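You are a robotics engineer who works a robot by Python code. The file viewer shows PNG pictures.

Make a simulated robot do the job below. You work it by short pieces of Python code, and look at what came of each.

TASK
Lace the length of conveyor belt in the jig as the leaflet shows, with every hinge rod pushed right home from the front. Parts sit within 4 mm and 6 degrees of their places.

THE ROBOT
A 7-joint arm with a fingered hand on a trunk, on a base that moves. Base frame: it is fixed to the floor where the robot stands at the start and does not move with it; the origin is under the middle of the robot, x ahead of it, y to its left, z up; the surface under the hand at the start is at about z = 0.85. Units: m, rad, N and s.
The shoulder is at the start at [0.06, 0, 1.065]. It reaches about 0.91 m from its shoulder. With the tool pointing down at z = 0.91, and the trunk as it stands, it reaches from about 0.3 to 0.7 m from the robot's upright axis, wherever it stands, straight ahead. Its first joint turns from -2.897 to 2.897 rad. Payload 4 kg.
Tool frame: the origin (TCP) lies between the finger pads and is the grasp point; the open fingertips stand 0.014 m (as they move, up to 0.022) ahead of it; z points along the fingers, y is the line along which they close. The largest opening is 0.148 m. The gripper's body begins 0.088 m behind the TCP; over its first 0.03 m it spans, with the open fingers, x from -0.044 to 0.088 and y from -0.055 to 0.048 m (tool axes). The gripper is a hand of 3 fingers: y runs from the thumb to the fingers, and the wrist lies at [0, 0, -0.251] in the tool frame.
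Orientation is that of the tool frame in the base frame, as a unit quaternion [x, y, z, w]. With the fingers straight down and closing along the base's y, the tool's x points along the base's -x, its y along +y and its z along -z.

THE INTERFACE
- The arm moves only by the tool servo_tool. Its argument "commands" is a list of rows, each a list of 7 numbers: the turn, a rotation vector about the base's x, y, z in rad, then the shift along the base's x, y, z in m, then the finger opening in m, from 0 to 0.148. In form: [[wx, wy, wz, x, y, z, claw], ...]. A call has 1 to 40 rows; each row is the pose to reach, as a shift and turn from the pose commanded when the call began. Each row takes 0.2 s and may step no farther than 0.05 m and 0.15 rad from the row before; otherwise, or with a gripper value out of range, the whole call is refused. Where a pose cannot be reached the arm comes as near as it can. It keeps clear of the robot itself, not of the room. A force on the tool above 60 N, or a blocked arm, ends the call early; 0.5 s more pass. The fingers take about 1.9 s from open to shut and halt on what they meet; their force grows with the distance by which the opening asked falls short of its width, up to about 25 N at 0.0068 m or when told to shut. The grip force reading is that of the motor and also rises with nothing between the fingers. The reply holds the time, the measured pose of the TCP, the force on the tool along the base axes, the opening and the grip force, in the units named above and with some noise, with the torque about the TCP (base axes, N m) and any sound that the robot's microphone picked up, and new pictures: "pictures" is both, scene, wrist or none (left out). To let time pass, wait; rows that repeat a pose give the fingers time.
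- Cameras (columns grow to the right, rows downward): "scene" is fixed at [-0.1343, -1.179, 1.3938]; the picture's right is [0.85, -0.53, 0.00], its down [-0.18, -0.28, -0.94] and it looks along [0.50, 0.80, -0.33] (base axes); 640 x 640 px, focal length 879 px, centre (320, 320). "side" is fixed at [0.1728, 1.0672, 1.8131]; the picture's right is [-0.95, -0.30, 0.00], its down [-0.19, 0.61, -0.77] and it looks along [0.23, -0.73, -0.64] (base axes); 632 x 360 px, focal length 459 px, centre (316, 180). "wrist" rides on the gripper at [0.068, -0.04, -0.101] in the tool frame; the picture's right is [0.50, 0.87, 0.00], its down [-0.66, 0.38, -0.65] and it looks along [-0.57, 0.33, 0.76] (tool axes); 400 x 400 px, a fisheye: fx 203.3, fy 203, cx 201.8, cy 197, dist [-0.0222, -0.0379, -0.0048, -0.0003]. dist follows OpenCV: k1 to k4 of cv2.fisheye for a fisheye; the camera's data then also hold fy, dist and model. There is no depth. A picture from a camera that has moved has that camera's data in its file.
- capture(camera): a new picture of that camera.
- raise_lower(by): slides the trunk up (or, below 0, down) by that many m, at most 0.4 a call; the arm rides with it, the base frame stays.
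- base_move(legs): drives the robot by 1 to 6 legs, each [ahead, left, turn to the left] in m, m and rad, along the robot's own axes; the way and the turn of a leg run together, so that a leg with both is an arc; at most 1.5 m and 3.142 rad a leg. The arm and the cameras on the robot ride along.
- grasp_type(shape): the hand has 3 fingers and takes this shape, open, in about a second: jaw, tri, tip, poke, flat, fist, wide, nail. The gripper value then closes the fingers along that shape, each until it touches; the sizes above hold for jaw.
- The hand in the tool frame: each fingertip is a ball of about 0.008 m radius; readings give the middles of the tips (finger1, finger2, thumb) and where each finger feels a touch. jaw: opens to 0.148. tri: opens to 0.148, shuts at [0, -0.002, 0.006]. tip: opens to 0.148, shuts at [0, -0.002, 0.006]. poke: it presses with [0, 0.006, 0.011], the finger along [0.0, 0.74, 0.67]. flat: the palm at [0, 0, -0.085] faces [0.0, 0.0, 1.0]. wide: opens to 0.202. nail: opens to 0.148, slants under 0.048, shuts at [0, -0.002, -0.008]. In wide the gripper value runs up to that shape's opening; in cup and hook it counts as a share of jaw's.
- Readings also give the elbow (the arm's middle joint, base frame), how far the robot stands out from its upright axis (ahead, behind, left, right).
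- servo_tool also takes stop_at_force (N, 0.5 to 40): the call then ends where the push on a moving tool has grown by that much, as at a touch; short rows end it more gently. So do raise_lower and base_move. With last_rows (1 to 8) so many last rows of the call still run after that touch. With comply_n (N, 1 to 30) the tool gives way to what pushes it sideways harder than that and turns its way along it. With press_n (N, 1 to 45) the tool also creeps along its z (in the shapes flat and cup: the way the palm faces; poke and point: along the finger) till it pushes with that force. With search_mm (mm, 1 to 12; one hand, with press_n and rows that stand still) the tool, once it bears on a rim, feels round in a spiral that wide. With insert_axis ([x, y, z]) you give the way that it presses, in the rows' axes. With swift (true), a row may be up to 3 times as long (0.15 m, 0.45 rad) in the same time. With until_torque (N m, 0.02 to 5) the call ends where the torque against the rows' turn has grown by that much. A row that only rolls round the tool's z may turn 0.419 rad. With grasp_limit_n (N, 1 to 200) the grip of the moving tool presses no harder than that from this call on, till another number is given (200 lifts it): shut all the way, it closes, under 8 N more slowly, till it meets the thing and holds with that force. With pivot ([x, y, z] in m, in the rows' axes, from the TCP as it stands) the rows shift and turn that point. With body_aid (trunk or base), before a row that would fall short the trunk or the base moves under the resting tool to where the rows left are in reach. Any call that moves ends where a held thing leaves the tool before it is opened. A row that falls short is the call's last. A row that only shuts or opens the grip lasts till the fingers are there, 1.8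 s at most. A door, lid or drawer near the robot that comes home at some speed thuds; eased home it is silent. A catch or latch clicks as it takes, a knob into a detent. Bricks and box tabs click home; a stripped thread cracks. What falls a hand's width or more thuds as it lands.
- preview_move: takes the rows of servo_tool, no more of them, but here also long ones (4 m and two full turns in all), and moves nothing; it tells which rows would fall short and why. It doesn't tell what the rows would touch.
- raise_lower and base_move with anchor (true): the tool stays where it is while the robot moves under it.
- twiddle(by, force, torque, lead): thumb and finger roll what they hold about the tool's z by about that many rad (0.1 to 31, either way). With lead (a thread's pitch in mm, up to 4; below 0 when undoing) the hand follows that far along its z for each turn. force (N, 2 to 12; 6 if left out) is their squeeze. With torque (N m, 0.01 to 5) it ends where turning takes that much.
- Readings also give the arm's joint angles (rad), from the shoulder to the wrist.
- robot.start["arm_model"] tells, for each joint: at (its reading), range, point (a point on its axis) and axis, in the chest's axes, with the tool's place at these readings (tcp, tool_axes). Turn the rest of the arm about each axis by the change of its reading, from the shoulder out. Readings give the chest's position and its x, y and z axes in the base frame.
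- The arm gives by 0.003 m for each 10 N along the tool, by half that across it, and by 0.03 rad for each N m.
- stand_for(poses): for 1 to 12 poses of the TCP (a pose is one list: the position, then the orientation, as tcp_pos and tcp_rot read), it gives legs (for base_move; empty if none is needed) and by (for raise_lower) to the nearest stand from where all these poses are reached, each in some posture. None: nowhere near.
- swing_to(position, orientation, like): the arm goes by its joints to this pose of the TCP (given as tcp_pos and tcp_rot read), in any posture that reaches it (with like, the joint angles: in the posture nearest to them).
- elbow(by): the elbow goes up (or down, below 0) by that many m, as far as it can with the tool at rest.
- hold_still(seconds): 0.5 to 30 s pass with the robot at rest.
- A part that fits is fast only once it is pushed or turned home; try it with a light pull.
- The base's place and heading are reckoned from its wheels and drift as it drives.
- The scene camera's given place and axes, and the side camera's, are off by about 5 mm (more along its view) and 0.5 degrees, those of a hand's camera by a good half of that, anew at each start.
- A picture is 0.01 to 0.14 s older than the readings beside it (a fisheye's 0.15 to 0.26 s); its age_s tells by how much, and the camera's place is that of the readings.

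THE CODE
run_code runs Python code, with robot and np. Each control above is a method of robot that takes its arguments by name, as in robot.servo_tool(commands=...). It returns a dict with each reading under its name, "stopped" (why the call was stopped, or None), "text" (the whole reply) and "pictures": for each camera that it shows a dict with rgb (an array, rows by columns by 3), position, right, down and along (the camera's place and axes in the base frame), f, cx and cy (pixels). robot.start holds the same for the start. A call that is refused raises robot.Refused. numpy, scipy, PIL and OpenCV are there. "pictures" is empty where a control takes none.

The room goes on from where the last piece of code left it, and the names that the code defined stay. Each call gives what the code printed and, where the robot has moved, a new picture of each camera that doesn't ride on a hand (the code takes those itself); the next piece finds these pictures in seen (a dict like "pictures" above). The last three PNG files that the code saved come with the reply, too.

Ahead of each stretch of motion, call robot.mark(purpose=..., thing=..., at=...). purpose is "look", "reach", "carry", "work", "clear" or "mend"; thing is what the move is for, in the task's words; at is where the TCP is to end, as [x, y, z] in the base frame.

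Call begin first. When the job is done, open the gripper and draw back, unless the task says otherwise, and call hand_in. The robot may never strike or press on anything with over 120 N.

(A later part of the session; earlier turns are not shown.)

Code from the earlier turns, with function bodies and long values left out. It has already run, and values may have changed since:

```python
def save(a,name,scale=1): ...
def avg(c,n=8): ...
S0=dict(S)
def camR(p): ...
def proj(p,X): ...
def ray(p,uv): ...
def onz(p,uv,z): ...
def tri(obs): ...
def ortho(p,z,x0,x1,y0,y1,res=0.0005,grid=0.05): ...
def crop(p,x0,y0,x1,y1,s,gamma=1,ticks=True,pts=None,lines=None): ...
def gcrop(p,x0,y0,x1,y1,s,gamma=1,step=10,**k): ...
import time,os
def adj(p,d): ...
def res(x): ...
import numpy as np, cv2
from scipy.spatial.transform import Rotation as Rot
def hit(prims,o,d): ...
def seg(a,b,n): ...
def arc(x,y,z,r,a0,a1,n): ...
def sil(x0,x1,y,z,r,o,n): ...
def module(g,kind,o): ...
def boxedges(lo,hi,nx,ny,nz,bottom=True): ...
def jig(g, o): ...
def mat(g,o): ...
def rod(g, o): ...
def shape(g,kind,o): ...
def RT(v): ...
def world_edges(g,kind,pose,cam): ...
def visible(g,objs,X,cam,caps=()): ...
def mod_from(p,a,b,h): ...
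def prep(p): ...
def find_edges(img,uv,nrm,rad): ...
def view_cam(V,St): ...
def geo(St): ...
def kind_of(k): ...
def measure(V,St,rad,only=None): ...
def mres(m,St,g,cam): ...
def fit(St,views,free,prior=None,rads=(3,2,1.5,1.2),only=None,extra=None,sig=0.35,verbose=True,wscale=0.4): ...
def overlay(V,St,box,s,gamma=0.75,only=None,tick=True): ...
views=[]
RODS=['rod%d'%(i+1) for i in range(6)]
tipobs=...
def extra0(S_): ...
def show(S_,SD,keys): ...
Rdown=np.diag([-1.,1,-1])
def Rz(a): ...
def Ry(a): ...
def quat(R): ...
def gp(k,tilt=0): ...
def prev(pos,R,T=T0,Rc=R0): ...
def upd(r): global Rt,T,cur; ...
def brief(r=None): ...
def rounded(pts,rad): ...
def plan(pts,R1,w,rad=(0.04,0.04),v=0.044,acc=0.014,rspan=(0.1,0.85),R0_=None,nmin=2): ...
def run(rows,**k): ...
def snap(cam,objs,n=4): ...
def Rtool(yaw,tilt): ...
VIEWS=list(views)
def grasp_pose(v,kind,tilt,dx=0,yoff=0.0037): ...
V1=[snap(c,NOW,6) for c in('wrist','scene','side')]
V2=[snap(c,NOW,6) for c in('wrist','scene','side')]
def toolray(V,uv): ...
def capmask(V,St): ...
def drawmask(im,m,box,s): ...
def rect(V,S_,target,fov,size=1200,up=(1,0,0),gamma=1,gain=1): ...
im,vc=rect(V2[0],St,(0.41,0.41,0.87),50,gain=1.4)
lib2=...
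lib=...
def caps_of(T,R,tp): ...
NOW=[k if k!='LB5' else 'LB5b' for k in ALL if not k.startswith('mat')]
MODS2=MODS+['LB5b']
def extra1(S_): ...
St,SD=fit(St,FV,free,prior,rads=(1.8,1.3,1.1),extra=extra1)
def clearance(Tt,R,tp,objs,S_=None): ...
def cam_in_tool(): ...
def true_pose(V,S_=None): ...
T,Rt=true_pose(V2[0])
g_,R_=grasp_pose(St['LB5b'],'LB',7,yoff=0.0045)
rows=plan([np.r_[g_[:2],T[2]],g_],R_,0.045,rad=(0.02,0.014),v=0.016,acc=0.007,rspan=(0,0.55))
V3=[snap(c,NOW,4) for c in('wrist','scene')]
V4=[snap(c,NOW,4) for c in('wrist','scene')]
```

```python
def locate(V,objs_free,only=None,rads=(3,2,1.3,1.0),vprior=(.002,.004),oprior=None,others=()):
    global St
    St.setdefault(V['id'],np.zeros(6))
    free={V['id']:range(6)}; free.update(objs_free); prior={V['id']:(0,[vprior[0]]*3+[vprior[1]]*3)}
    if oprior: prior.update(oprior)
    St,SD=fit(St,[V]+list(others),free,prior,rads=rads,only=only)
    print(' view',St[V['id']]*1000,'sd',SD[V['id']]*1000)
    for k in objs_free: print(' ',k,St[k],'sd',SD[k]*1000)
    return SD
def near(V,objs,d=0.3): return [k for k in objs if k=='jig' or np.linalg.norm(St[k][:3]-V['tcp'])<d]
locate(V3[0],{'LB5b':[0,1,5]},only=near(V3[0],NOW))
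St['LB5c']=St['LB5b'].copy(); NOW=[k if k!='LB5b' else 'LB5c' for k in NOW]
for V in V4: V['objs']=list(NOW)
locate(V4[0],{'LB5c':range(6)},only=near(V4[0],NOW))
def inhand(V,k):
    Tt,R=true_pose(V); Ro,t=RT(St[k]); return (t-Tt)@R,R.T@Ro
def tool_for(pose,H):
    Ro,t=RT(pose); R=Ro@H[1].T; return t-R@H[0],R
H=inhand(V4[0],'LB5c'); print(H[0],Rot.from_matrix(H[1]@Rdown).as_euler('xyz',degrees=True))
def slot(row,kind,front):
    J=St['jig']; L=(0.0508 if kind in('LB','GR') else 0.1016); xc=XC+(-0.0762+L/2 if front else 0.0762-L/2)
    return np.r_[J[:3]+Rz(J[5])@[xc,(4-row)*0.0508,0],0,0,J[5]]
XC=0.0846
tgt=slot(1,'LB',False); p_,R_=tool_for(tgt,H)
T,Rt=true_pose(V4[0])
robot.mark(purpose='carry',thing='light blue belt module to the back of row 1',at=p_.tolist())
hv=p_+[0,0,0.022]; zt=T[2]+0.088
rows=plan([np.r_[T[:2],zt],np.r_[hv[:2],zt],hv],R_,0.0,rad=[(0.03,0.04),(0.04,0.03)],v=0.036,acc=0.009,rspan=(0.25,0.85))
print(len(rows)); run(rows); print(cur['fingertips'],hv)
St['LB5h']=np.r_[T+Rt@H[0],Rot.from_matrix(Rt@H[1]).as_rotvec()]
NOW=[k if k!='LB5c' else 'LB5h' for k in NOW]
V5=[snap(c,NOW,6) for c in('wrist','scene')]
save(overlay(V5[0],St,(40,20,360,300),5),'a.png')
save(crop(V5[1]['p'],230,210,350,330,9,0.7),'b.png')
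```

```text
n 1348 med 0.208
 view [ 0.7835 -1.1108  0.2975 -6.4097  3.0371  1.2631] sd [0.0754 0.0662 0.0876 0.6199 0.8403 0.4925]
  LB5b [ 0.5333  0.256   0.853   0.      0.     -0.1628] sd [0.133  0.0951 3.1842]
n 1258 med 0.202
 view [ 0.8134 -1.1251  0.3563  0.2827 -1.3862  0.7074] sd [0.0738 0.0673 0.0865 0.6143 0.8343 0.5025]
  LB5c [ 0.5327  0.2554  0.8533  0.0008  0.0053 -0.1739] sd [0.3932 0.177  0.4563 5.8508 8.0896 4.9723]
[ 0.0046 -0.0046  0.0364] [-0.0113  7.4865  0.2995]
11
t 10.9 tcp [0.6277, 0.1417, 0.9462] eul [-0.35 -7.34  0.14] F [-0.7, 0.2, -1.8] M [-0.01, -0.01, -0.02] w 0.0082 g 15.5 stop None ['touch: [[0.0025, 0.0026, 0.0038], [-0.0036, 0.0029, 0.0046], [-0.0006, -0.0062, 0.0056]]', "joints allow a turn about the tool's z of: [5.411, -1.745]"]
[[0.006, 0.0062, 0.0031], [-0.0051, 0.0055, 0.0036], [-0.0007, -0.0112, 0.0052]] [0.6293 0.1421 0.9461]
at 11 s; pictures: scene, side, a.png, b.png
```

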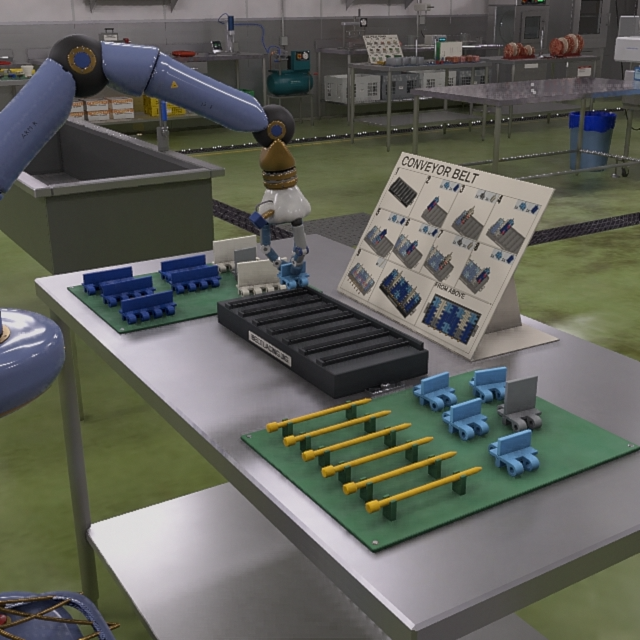

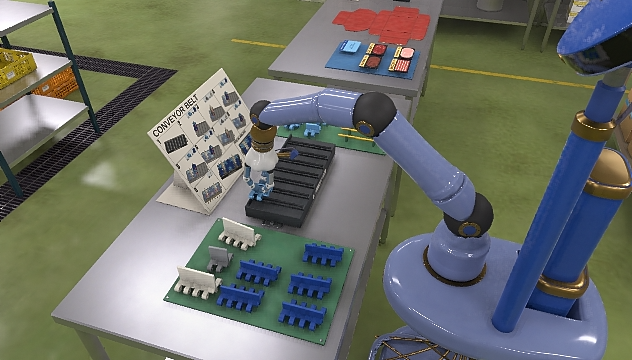

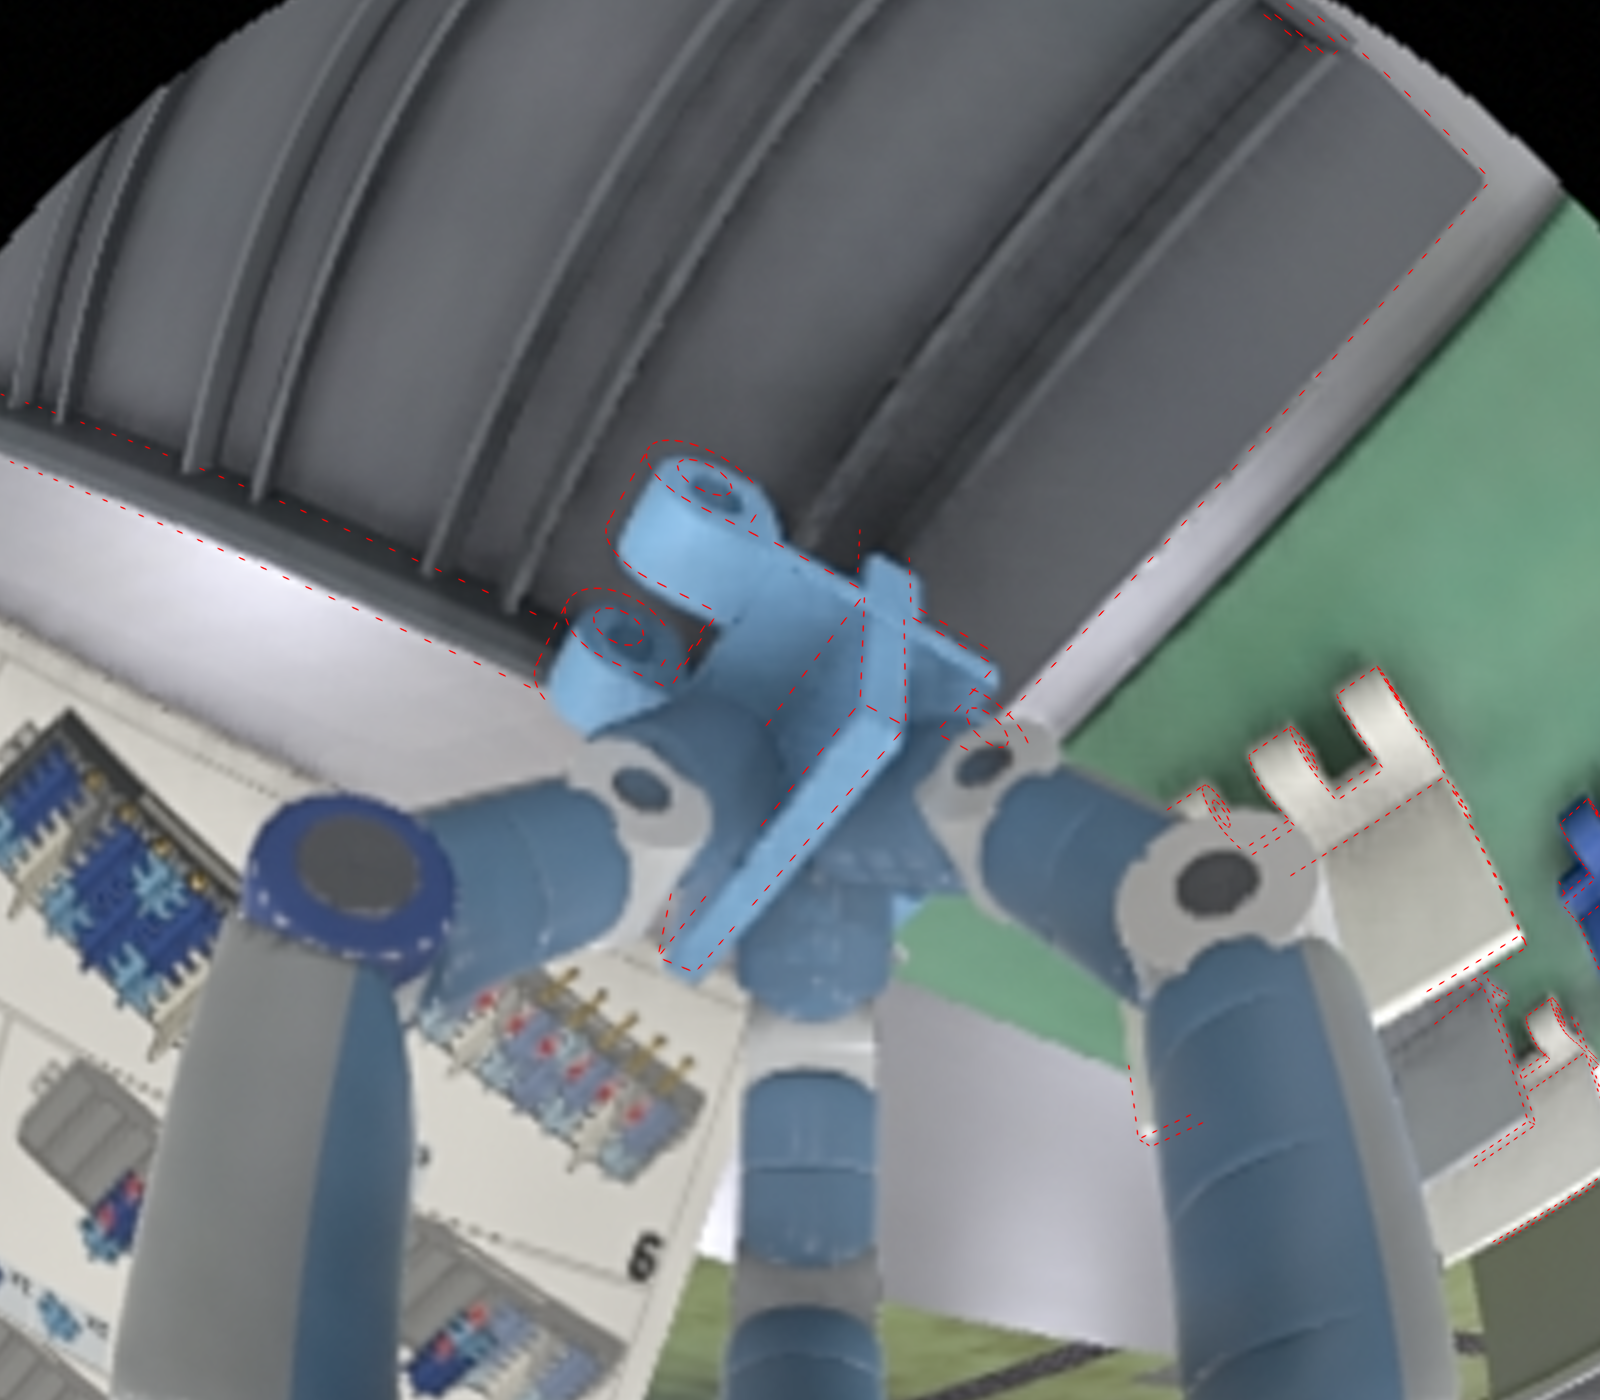

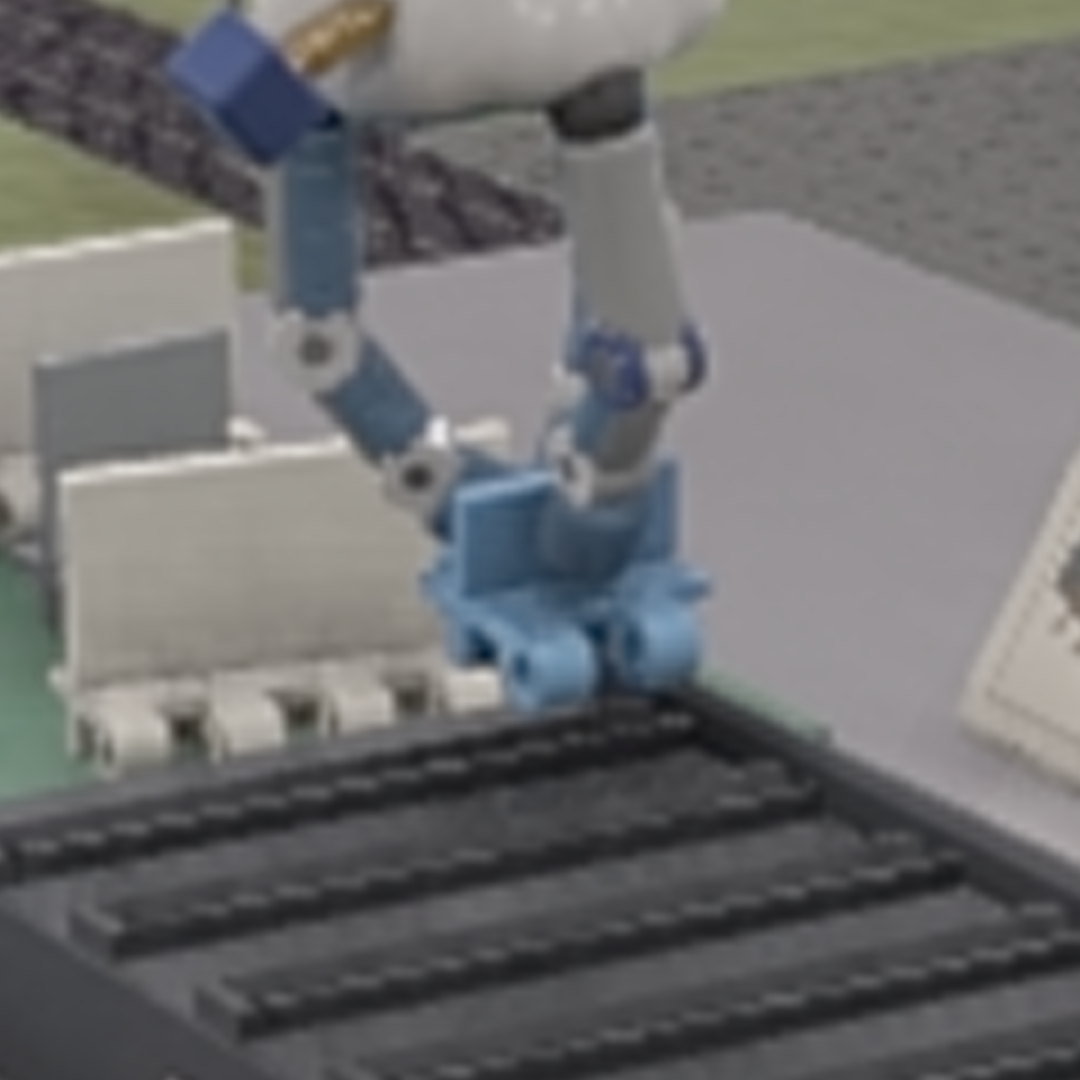

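```python
V=V5[0]
locate(V,{'LB5h':range(6)},only=['jig','LB5h','WH1'],rads=(4,3,2,1.3,1),oprior={'LB5h':(St['LB5h'].copy(),[.003]*3+[.03]*3)})
cam=view_cam(V,St); cam['rgb']=np.clip(V['p']['f32']*2,0,255).astype(np.uint8)
J=St['jig']
save(ortho(cam,J[2]+0.005,0.48,0.68,0.0,0.2,0.00016,0.01),'a.png')
# profiles across the rails
import matplotlib
matplotlib.use('Agg'); import matplotlib.pyplot as plt
fig,ax=plt.subplots(3,1,figsize=(14,11))
ys=np.arange(0.0,0.17,0.0001)
for z in(0.005,):
    xs=np.linspace(0.56,0.59,40); Xg,Yg=np.meshgrid(xs,ys,indexing='ij')
    uv=proj(cam,np.stack([Xg,Yg,0*Xg+J[2]+z],-1)).astype(np.float32)
    pr=cv2.remap(V['img'],uv[...,0],uv[...,1],cv2.INTER_CUBIC).mean((0,2))
    for i in range(3):
        ax[i].plot((ys-(J[1]+(3-i)*0.0508))*1000,pr); ax[i].set_xlim(-16,16); ax[i].grid(); ax[i].set_xticks(range(-16,17)); ax[i].set_ylim(20,110)
plt.savefig('b.png'); print(cam['position']-J[:3])
im,vc=rect(V,St,(0.655,0.075,0.893),40,gain=2.5); save(im,'c.png')
```

```text
n 408 med 0.216
 view [ 0.0268 -0.4147  1.5019  1.804  -0.3185 -0.4688] sd [0.4408 0.3367 0.4835 2.1177 3.1    1.9375]
  LB5h [ 0.6297  0.1395  0.9111  0.0396 -0.0077  0.0054] sd [0.5232 0.3916 0.7267 7.9238 9.2694 5.5375]
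Traceback (most recent call last):
  File "code23", line 8, in <module>
    import matplotlib
ModuleNotFoundError: No module named 'matplotlib'
at 11 s; pictures: a.png
```

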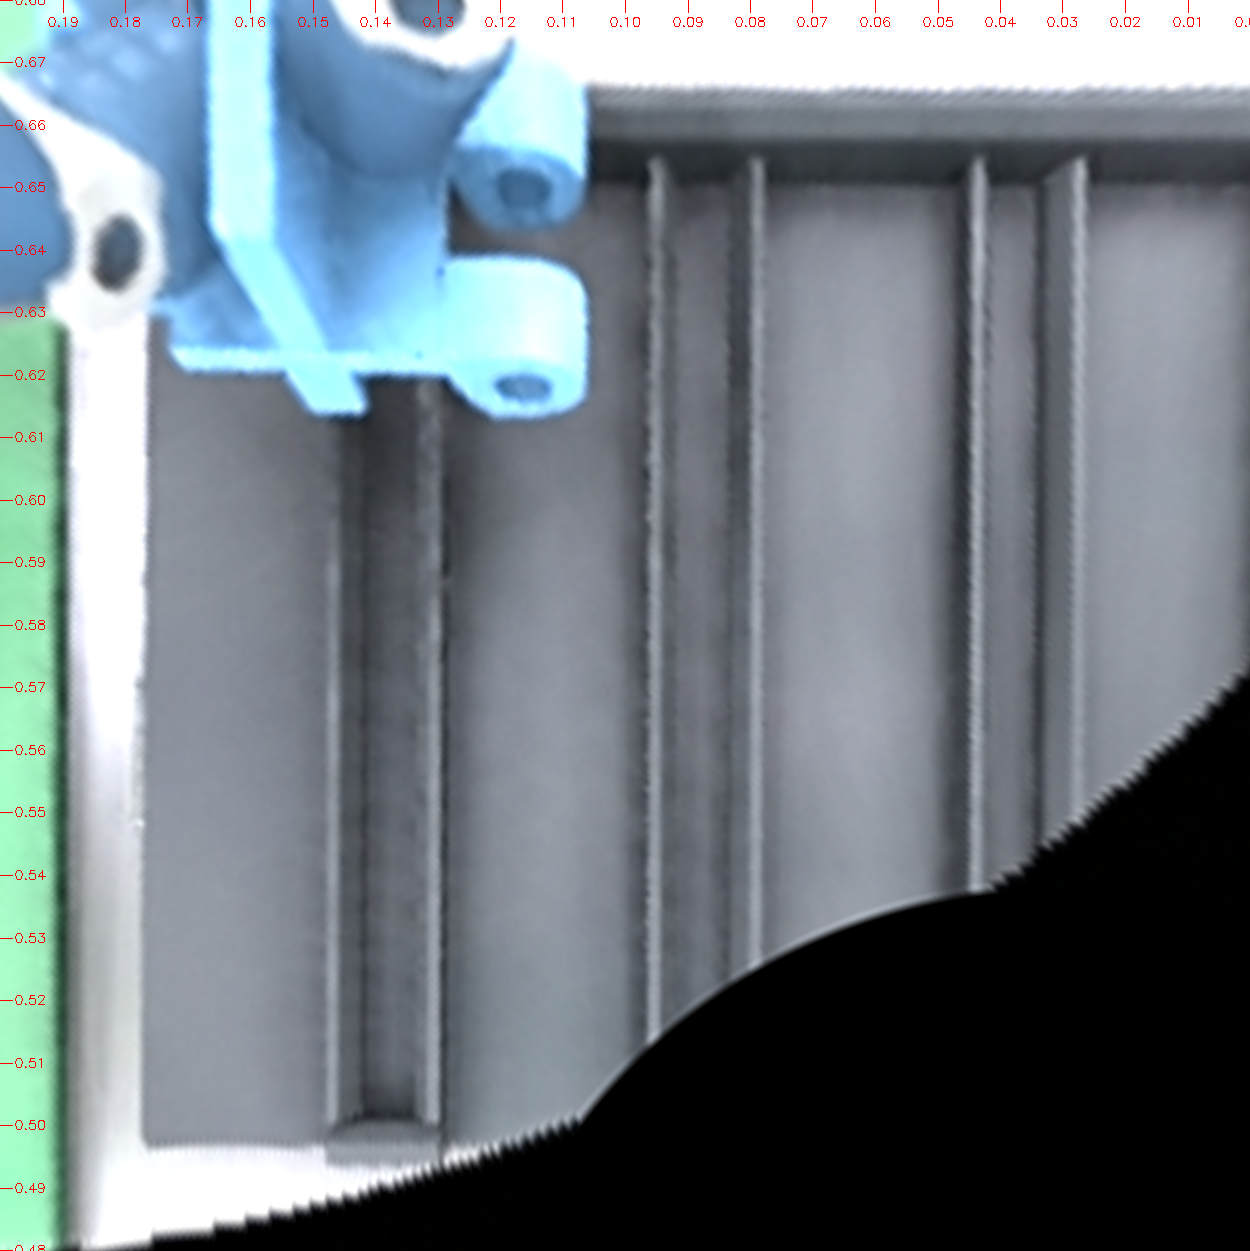

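```python
lib4=r'''
def jig(g,o):
    lo=(0,-g['jw'],-g['jh']);hi=(g['jd'],g['jw'],0)
    P=[('b',lo,hi)];E=boxedges(lo,hi,50,110,9); F=[]
    P+=[('b',(g['wx0'],-g['ww'],0),(g['wx1'],g['ww'],g['wh0'])),('b',(g['wxc'],-g['ww'],0),(g['wx1'],g['ww'],g['wh']))]
    ln=lambda x,z,n=110: seg([x,-g['ww'],z],[x,g['ww'],z],n)
    E+=[ln(g['wx1'],g['wh']),ln(g['wx0'],0)]; F+=[ln(g['wx0'],g['wh0']),ln(g['wxc'],g['wh'])]
    for i in range(7):
        y=(3-i)*2*g['py']
        lo=(g['sx0'],y-g['sw'],0);hi=(g['sxc'],y+g['sw'],g['sh'])
        P.append(('b',lo,hi));F+=boxedges(lo,hi,1,8,2)
        F.append(seg([g['sx1'],y-.004,g['sh0']],[g['sx1'],y+.004,g['sh0']],6))
        for s in(1,-1):
            P.append(('b',(g['sx1'],y+min(s*g['gw0'],s*g['gw']),0),(g['wx0'],y+max(s*g['gw0'],s*g['gw']),g['gh'])))
            F+=[seg([g['sx1']+.003,y+s*w,g['gh']],[g['wx0']-.002,y+s*w,g['gh']],30) for w in(g['gw0'],g['gw'])]
    for X,D in F:
        m=np.linalg.norm(X-o,axis=1)<0.215
        if m.any(): E.append((X[m],D[m]))
    E+=[seg([-.0003,-g['lw'],z],[-.0003,g['lw'],z],30) for z in(g['lz0'],g['lz1'])]+[seg([-.0003,s*g['lw'],g['lz0']],[-.0003,s*g['lw'],g['lz1']],5) for s in(1,-1)]
    return P,E
'''
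# keep the choice of fine edges fixed while sizes are varied
lib4=lib4.replace("m=np.linalg.norm(X-o,axis=1)<0.215","m=np.linalg.norm(FIX(X)-o,axis=1)<0.215")
lib4=lib4.replace("def jig(g,o):","JF={}\ndef jig(g,o):").replace("for X,D in F:","for j,(X,D) in enumerate(F):").replace("FIX(X)","JF.setdefault(j,X.copy())")
exec(lib4)
lib2=lib2.replace("'jw jh jd wx0 wx1 ww wh sx0 sx1 sw sh gw gh lw lz0 lz1 py'","'jw jh jd wx0 wx1 ww wh sx0 sx1 sw sh gw gh lw lz0 lz1 py wh0 wxc sxc sh0 gw0'"); exec(lib2)
for k,v in dict(wx0=.1615,wx1=.1665,wxc=.1645,wh=.0135,wh0=.008,sx0=.003,sxc=.0053,sx1=.008,sh=.005,sh0=.001,sw=.009,gw=.009,gw0=.007,gh=.0065).items(): St['g_'+k]=np.array([v])
save(overlay(V5[0],St,(40,20,360,200),5,0.5),'a.png')
save(overlay(V2[0],St,(0,60,130,240),8,0.5),'b.png')
save(overlay(V3[0],St,(0,20,160,240),6,0.5),'c.png')
```

```text
at 11 s; pictures: a.png, b.png, c.png
```

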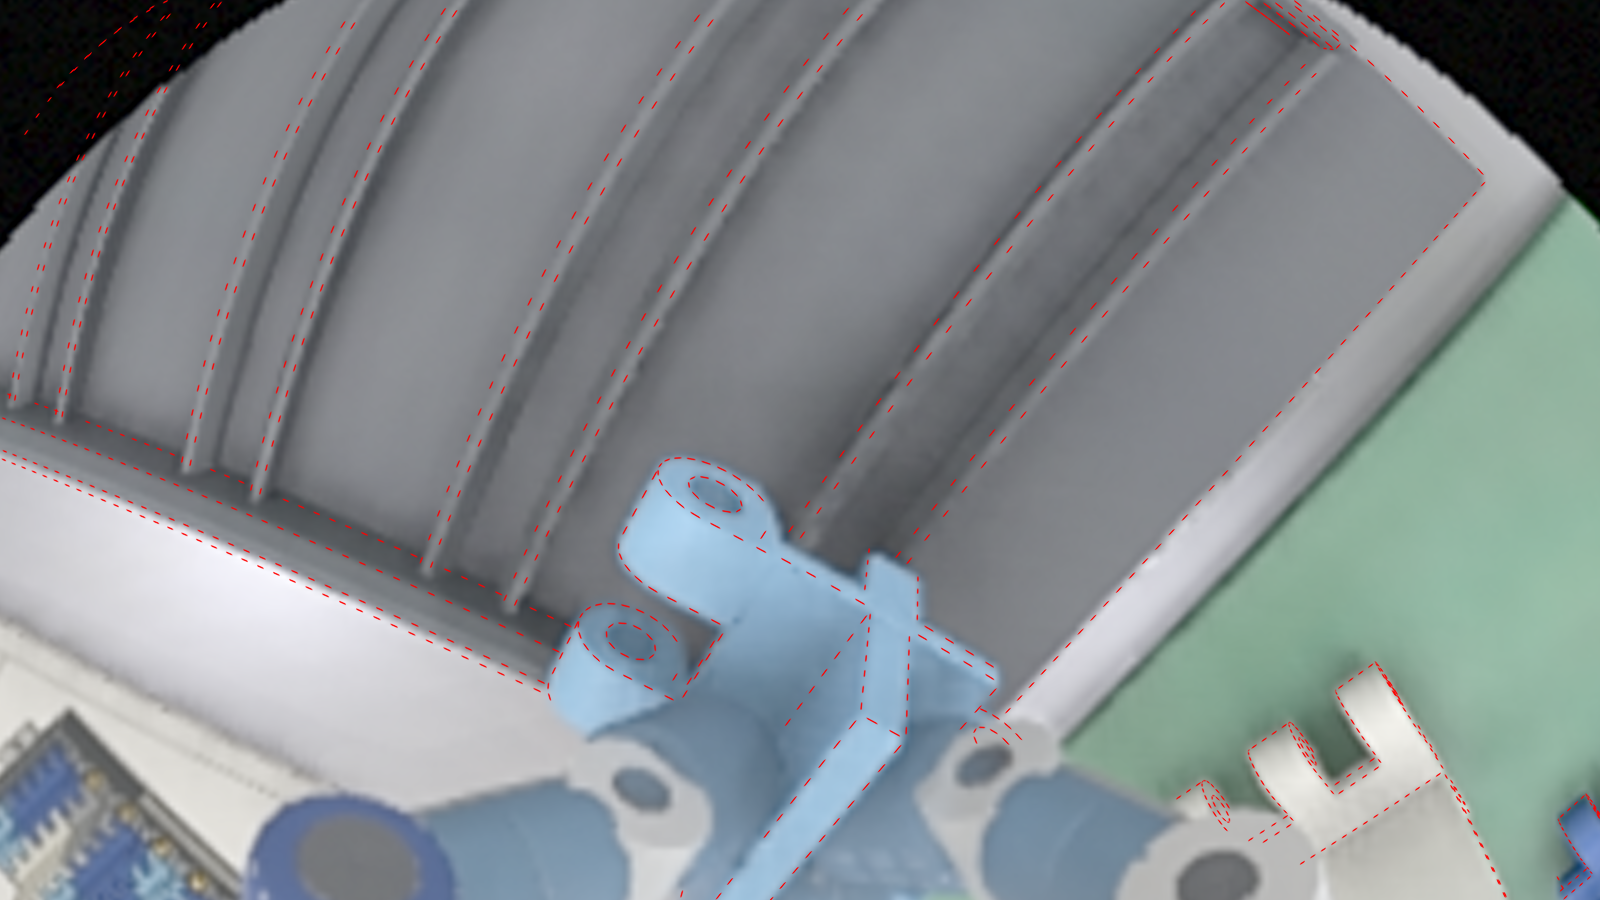

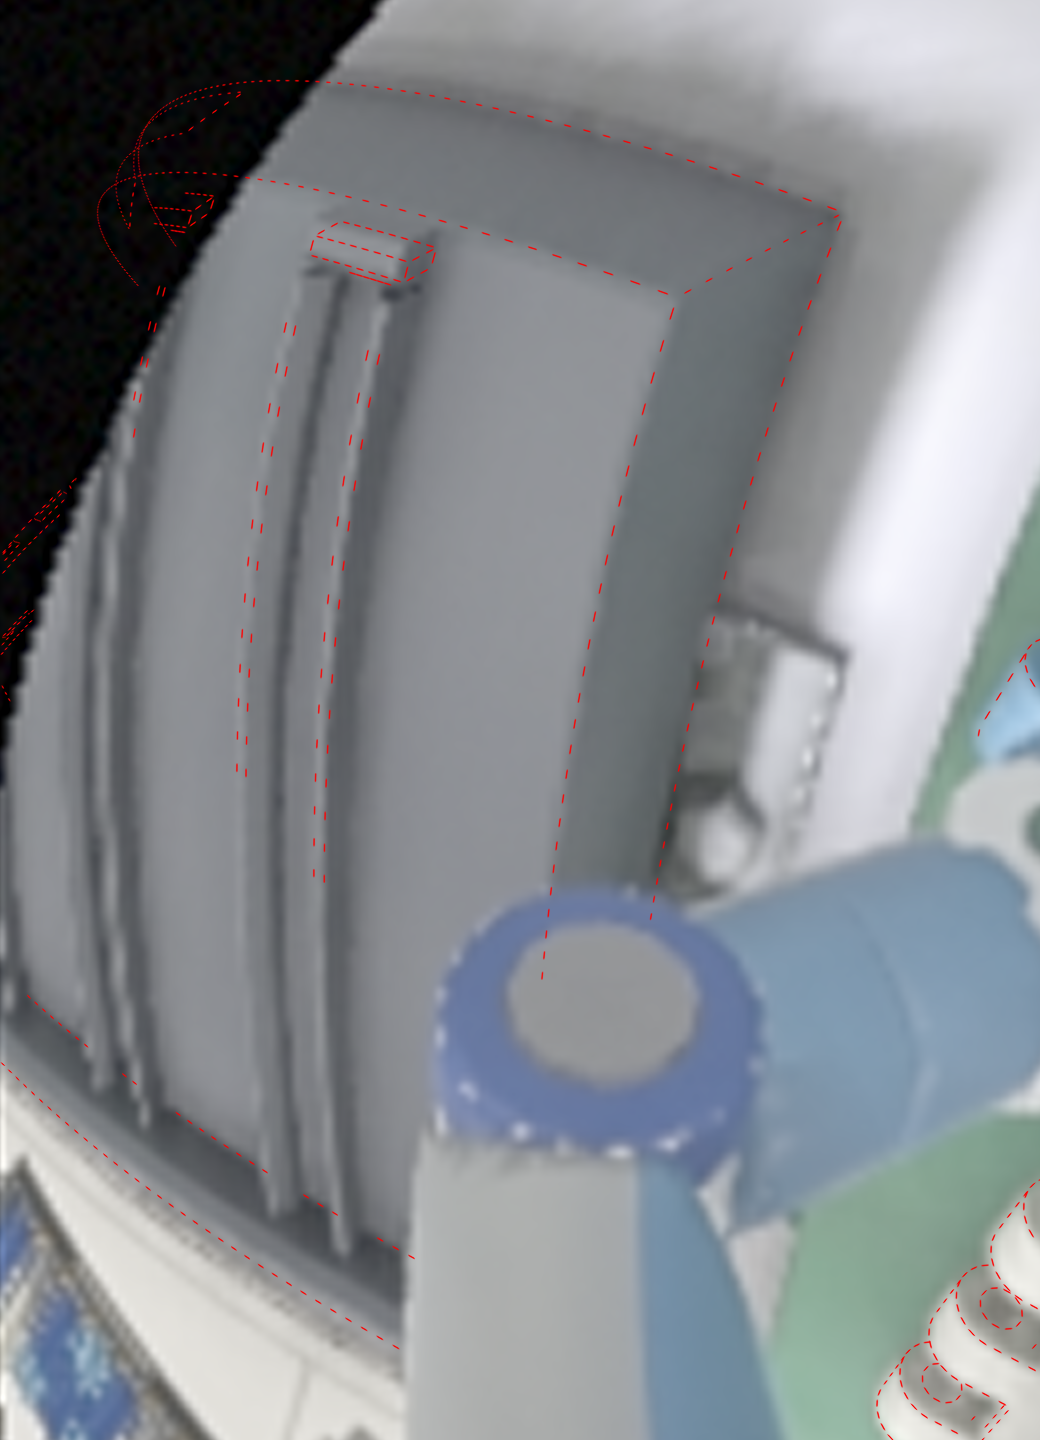

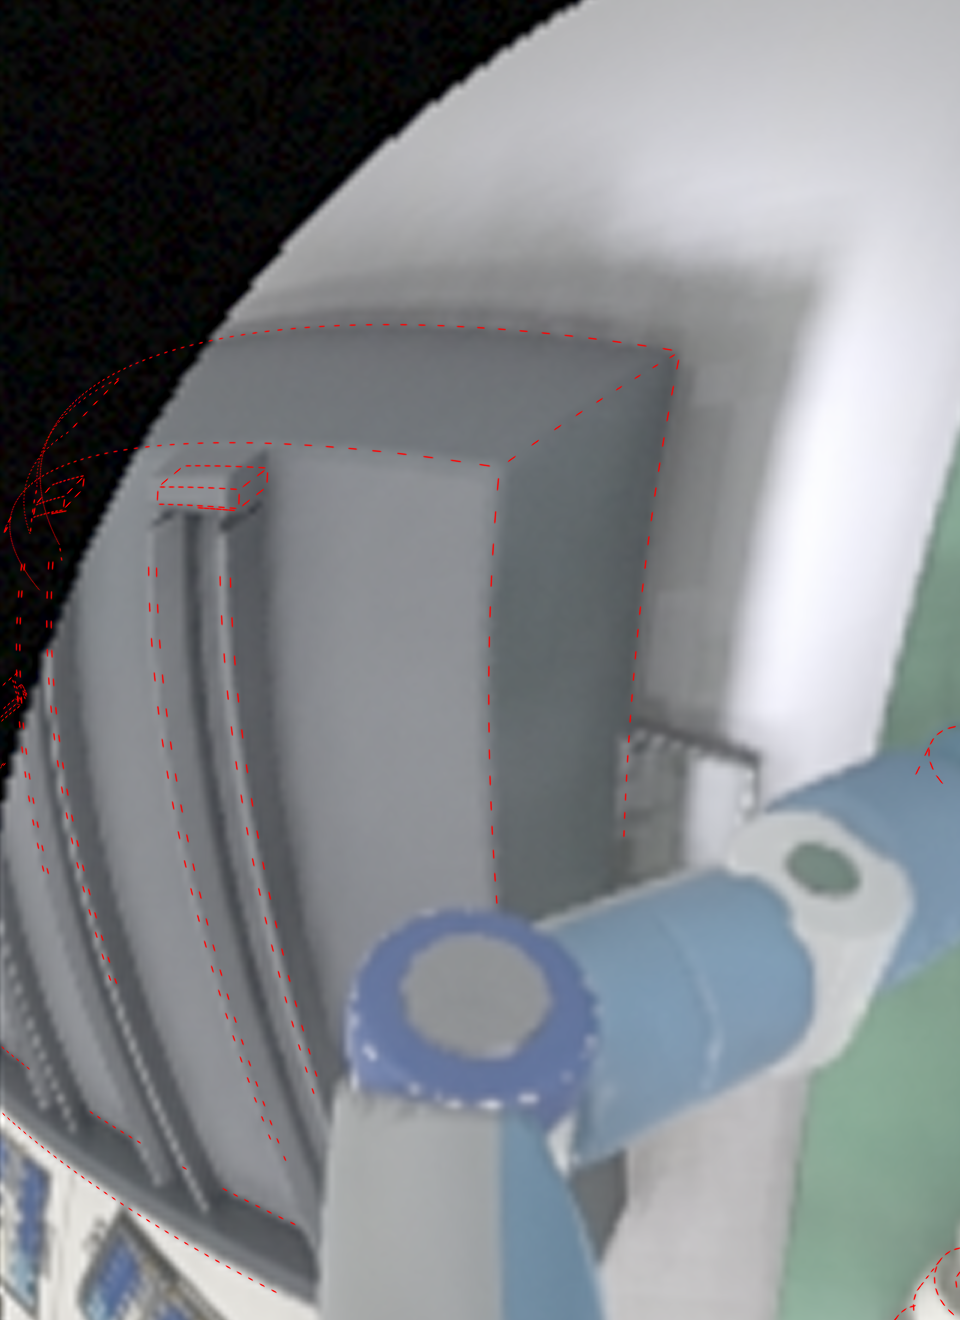

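```python
lib4=lib4.replace("F+=[seg([g['sx1']+.003,y+s*w,g['gh']],[g['wx0']-.002,y+s*w,g['gh']],30) for w in(g['gw0'],g['gw'])]",
 "X_,D_=seg([g['sx1']+.003,y+s*g['gw'],g['gh']],[g['wx0']-.002,y+s*g['gw'],g['gh']],50); F.append((X_,D_*2))").replace("s*g['gw0']","s*g['gw']*.6").replace("max(s*g['gw']*.6,s*g['gw']),g['gh'])","max(s*g['gw']*.6,s*g['gw']),g['gh']*.7)")
exec(lib4)
lib2=lib2.replace("def find_edges(img,uv,nrm,rad):","def find_edges(img,uv,nrm,rad,ridge=None):").replace("    m=gaussian_filter(m,(0,0.8))\n","""    m=gaussian_filter(m,(0,0.8))
    if ridge is not None and ridge.any():
        y=prof[ridge].mean(2); m[ridge]=np.maximum(-gaussian_filter(y,(0,3.2),order=(0,2),mode='nearest')*32,0)[:,2:-2]
""").replace("s=np.arange(-rad-1,rad+1.01,0.25)","s=np.arange(-rad-3,rad+3.01,0.25)").replace("sc=np.where(pk,","sc=np.where(pk&(np.abs(s2[1:-1])<=rad+.2),").replace("find_edges(V['img'],uv[idx],n,rad)","find_edges(V['img'],uv[idx],n,rad,np.linalg.norm(D[idx],axis=1)>1.5)")
exec(lib2)
lib=lib.replace("        # side s: s=-1","        E+=[seg([s*Lk,-k,0],[s*Lk,k,0],4)]\n        # side s: s=-1").replace("seg([s*Lr,-t,h],[s*Lr,t,h],2)","seg([s*Lr,-t,h],[s*Lr,t,h],4)")
exec(lib); exec(lib4)
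St['g_gw'][0]=0.0081
WV=[views[2],V1[0],V2[0],V3[0],V4[0],V5[0]]
for V in(V2[0],V3[0],V5[0]): locate(V,{},only=[k for k in near(V,V['objs']) if k!='LB5h'],rads=(2.5,1.5))
views[0]['wt']=0.5;V1[2]['wt']=0.3;views[2]['wt']=0.3;V1[0]['wt']=0.4
FV=[views[0],V1[2]]+WV+[V5[1]]
def extra2(S_):
    r=[(proj(adj(S0[c],S_['c_'+c]),X)-uv)/0.8 for c,X,uv in tipobs]
    zm_=S_['DB1'][2]
    e=[(S_[k][2]-zm_)/0.0001 for k in MODS2]+[(S_[k][2]-S_['rod1'][2])/0.0001 for k in RODS]
    zt=S_['jig'][2]-S_['g_jh'][0]
    e+=[(zt-0.85)/0.003,(zm_-zt-0.003)/0.001]
    return np.r_[np.concatenate(r),e]
free={'c_scene':range(6),'c_side':range(6),'c_wrist':range(6),'k_wrist':range(3),'LB5c':range(6),'LB5h':range(6)}
prior={'c_scene':(0,[.006]*3+[.008]*3),'c_side':(0,[.006]*3+[.008]*3),'c_wrist':(0,[.003]*3+[.005]*3),'k_wrist':(0,[0.001,0.005,0.005])}
for k in MODS2+RODS+['jig']: free[k]=[0,1,2,5]
for V in WV: free[V['id']]=range(6); prior[V['id']]=(0,[.0008]*3+[.002]*3)
for k in 'kp gap rt dw zk kr hr hf kw py kt hole dt jw jh jd wx0 wx1 wh wh0 wxc sx0 sx1 sxc sw sh gw gh lw lz0 lz1'.split(): free['g_'+k]=[0]; prior['g_'+k]=(St['g_'+k].copy(),0.0007)
t=time.time()
St,SD=fit(St,FV,free,prior,rads=(1.8,1.3,1.0),extra=extra2)
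print(time.time()-t)
show(St,SD,['c_scene','c_side','c_wrist','k_wrist']+[V['id'] for V in WV]+['DB1','LB5b','LB5c','LB5h','jig'])
print({k:round(v*1000,2) for k,v in geo(St).items()})
save(overlay(V5[0],St,(40,20,360,200),5,0.5),'a.png')
save(overlay(V5[0],St,(135,95,255,225),10,0.9),'b.png')
```

```text
n 2381 med 0.216
 view [ 0.2021 -0.2787  0.5283  0.6065  0.9064  0.6412] sd [0.063  0.0533 0.0656 0.5212 0.5406 0.3187]
n 1572 med 0.27
 view [ 0.8609 -1.0352  0.1005 -5.6643  2.4608  1.4287] sd [0.0565 0.0477 0.0666 0.5428 0.6951 0.4046]
n 966 med 0.207
 view [ 0.3528 -1.1158  1.5435  4.188   2.1672  1.2697] sd [0.199  0.0662 0.1208 0.6452 1.9339 0.5632]
n 26531 med 0.202
83.17388033866882
c_scene [-0.0022 -0.0068  0.0008 -0.0036  0.009  -0.005 ] [0.0023 0.0022 0.001  0.0004 0.0005 0.0017]
c_side [-0.0002  0.0014 -0.0008 -0.0012  0.0007 -0.0046] [0.0025 0.0021 0.002  0.0012 0.0018 0.0018]
c_wrist [-0.0004 -0.0029  0.0054 -0.0028 -0.0054  0.0034] [0.001  0.0009 0.0009 0.0014 0.0019 0.0015]
k_wrist [ 0.0005  0.0015 -0.0005] [0.0006 0.0025 0.0021]
v0wrist [ 0.0002  0.0003 -0.0003  0.0009 -0.0009 -0.    ] [0.0005 0.0006 0.0005 0.0011 0.0014 0.001 ]
v1wrist [-0.0004  0.0002 -0.0011  0.0003  0.0011  0.0005] [0.0004 0.0005 0.0005 0.0012 0.0013 0.001 ]
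v4wrist [-0.0003  0.0004  0.0001  0.     -0.0002  0.    ] [0.0004 0.0004 0.0004 0.001  0.001  0.0009]
v7wrist [ 0.0004 -0.0003 -0.0003 -0.0054  0.002   0.0011] [0.0004 0.0004 0.0004 0.001  0.0011 0.0009]
v9wrist [ 0.0004 -0.0003 -0.0002  0.0012 -0.0018  0.0007] [0.0004 0.0004 0.0004 0.001  0.0011 0.0009]
v11wrist [-0.0004 -0.0003  0.0014  0.003   0.001  -0.0015] [0.0004 0.0004 0.0004 0.0011 0.0015 0.001 ]
DB1 [0.3978 0.2699 0.8538 0.     0.     0.0737] [0.0008 0.0012 0.0007 0.0022]
LB5b [ 0.5335  0.2567  0.8538  0.      0.     -0.1635] [0.0008 0.0012 0.0007 0.003 ]
LB5c [ 0.5333  0.2563  0.8536  0.0007  0.0017 -0.1756] [0.0009 0.0012 0.0008 0.0055 0.007  0.0048]
LB5h [ 0.6304  0.1399  0.9113  0.0398 -0.006   0.0002] [0.0008 0.0013 0.0007 0.0062 0.0067 0.0049]
jig [ 0.4944 -0.0143  0.8872  0.      0.      0.0004] [0.0007 0.0012 0.0007 0.0018]
{'kp': 25.37, 'gap': 0.45, 'rt': 5.51, 'kt': 7.88, 'dw': 16.14, 'zk': 8.26, 'kr': 7.82, 'dt': 3.86, 'ri': 0.3, 'ki': 0.3, 'hr': 37.8, 'hf': 63.8, 'kw': 11.78, 'py': 25.42, 'hole': 3.74, 'jw': 194.83, 'jh': 38.25, 'jd': 171.96, 'wx0': 161.33, 'wx1': 165.79, 'ww': 186.37, 'wh': 13.12, 'sx0': 3.34, 'sx1': 7.8, 'sw': 9.19, 'sh': 5.0, 'gw': 8.07, 'gh': 7.46, 'lw': 70.7, 'lz0': -32.1, 'lz1': -14.76, 'mx': 209.65, 'my': 153.25, 'mt': 3.0, 'hl': 12.08, 'hd': 5.3, 'rr': 3.0, 'rl': 162.43, 'tl': 8.0, 'tr': 0.96, 'wxc': 165.7, 'wh0': 8.25, 'sxc': 5.57, 'sh0': 1.0, 'gw0': 7.0}
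at 11 s; pictures: a.png, b.png
```

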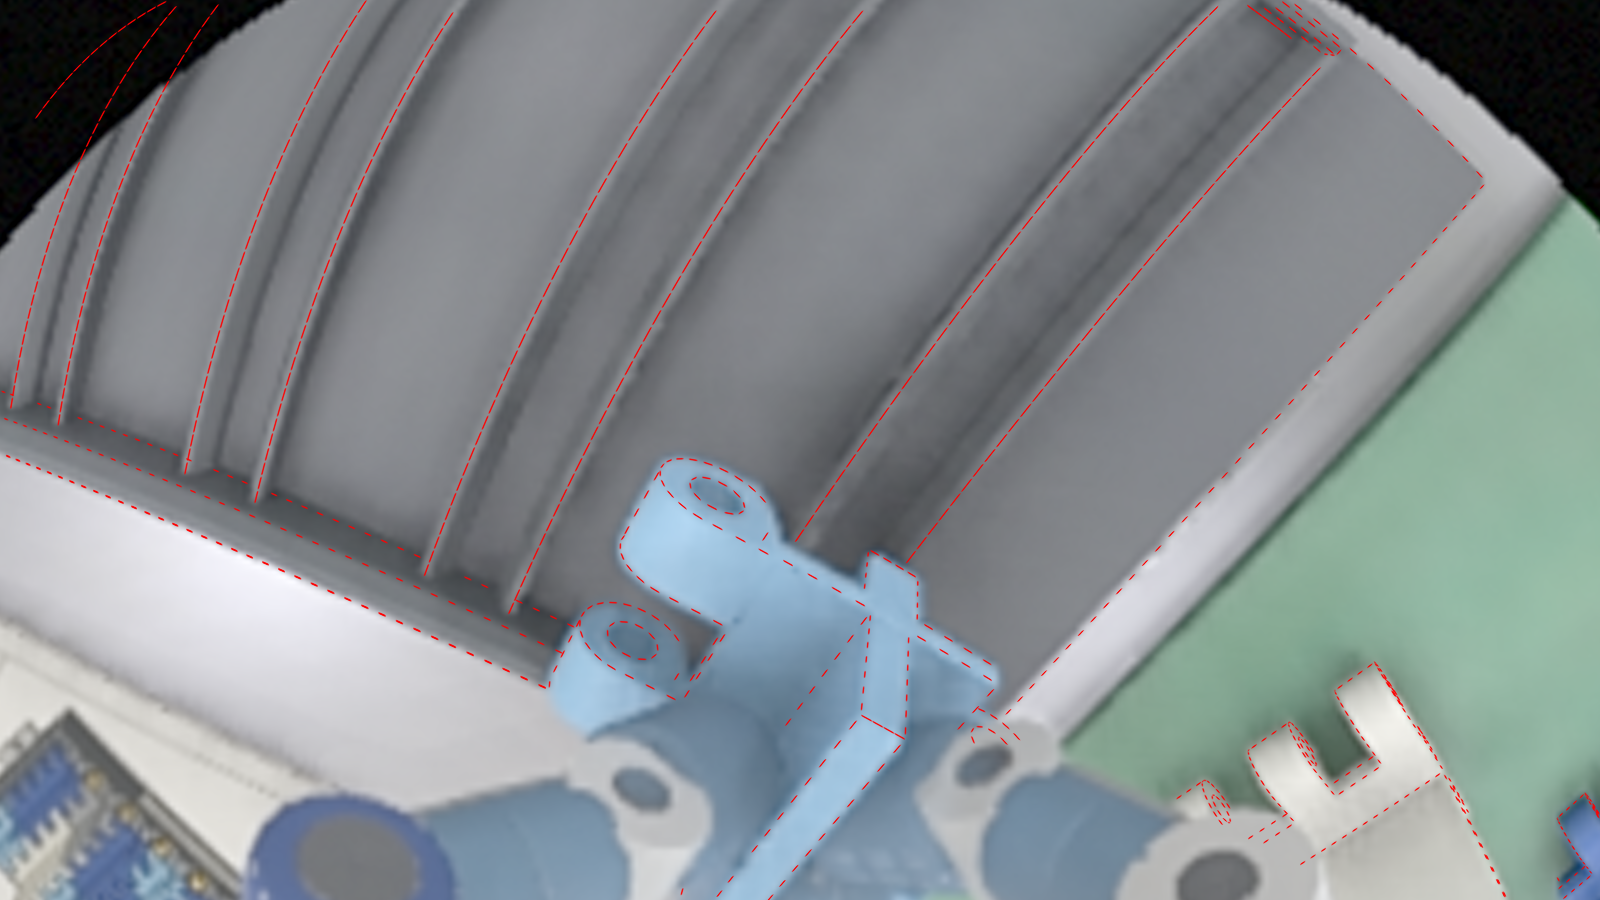

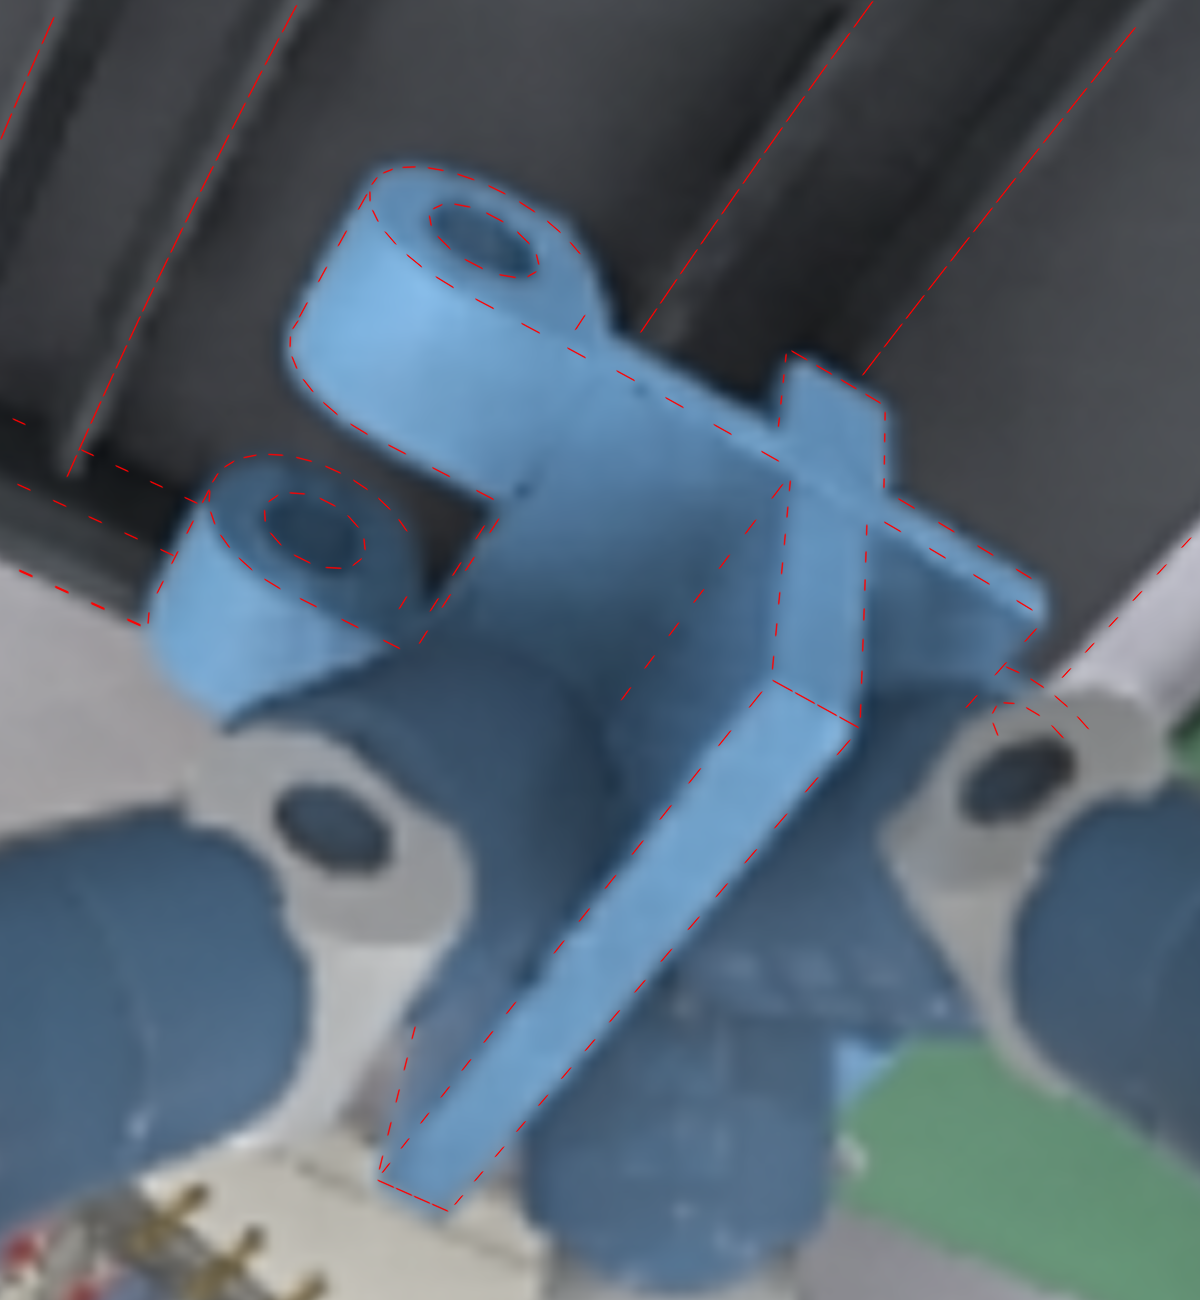

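```python
St['g_wxc'][0]=0.1645; St['g_wx1'][0]=0.1662
def lower(V,k,tgt,over=0.001,f=4,zc=0.017,v=0.005):
    global T,Rt
    H=inhand(V,k); p_,R_=tool_for(tgt,H); T,Rt=true_pose(V)
    print('in hand',H[0],Rot.from_matrix(H[1]@Rdown).as_euler('xyz',degrees=True).round(1),'shift',(p_-T)*1000,'turn',Rot.from_matrix(R_@Rt.T).as_rotvec())
    mid=p_+[0,0,zc]; end=p_-[0,0,over]
    L1=np.linalg.norm(mid-T); L=L1+zc+over
    rows=plan([mid,end],R_,0.0,rad=(0.002,0.002),v=v,acc=v,rspan=(0,L1/L))
    r=run(rows,stop_at_force=f); print('goal',p_,'left',(p_-T)*1000); return H,p_,R_
tgt=slot(1,'LB',False); print(tgt)
H,p_,R_=lower(V5[0],'LB5h',tgt)
St['LB5p']=np.r_[T+Rt@H[0],Rot.from_matrix(Rt@H[1]).as_rotvec()]
NOW=[k if k!='LB5h' else 'LB5p' for k in NOW]
V6=[snap(c,NOW,4) for c in('wrist',)]
locate(V6[0],{'LB5p':range(6)},only=['jig','LB5p'],rads=(3,2,1.3,1))
print((St['LB5p']-tgt)*1000)
save(overlay(V6[0],St,(40,20,360,260),5,0.6),'a.png')
```

```text
[0.6298 0.1382 0.8872 0.     0.     0.0004]
in hand [ 0.003  -0.0023  0.0354] [-2.4  6.8  0.2] shift [ -0.4705  -0.2801 -24.2456] turn [-0.0398  0.006   0.0001]
t 12.4 tcp [0.6279, 0.1426, 0.9317] eul [-2.45 -7.1   0.61] F [-0.2, 0.1, 0.0] M [0.01, 0.03, -0.01] w 0.009 g 15.1 stop stopped in row 5: the force on the tool changed by as much as was asked; the commanded pose now lies on the row's line, as far along as the tool got ['touch: [-, [-0.0028, 0.0023, 0.0039], [-0.0009, -0.0055, 0.006]]', "joints allow a turn about the tool's z of: [5.411, -1.745]", "stopped in row 5: the force on the tool changed by as much as was asked; the commanded pose now lies on the row's line, as far along as the tool got"]
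goal [0.6285 0.142  0.9226] left [ 0.5993 -0.6445 -9.123 ]
n 533 med 0.142
 view [-1.1824 -1.4034 -0.8264  2.7612 -0.7969  0.7402] sd [0.3598 0.1149 0.2254 1.8868 2.7585 1.2287]
  LB5p [ 0.6284  0.1388  0.8979  0.0152 -0.036   0.0114] sd [0.431  0.1802 0.5241 6.7697 7.2493 4.4121]
[ -1.3223   0.5959  10.6618  15.1931 -36.0416  11.0391]
at 12 s; pictures: scene, side, a.png
```

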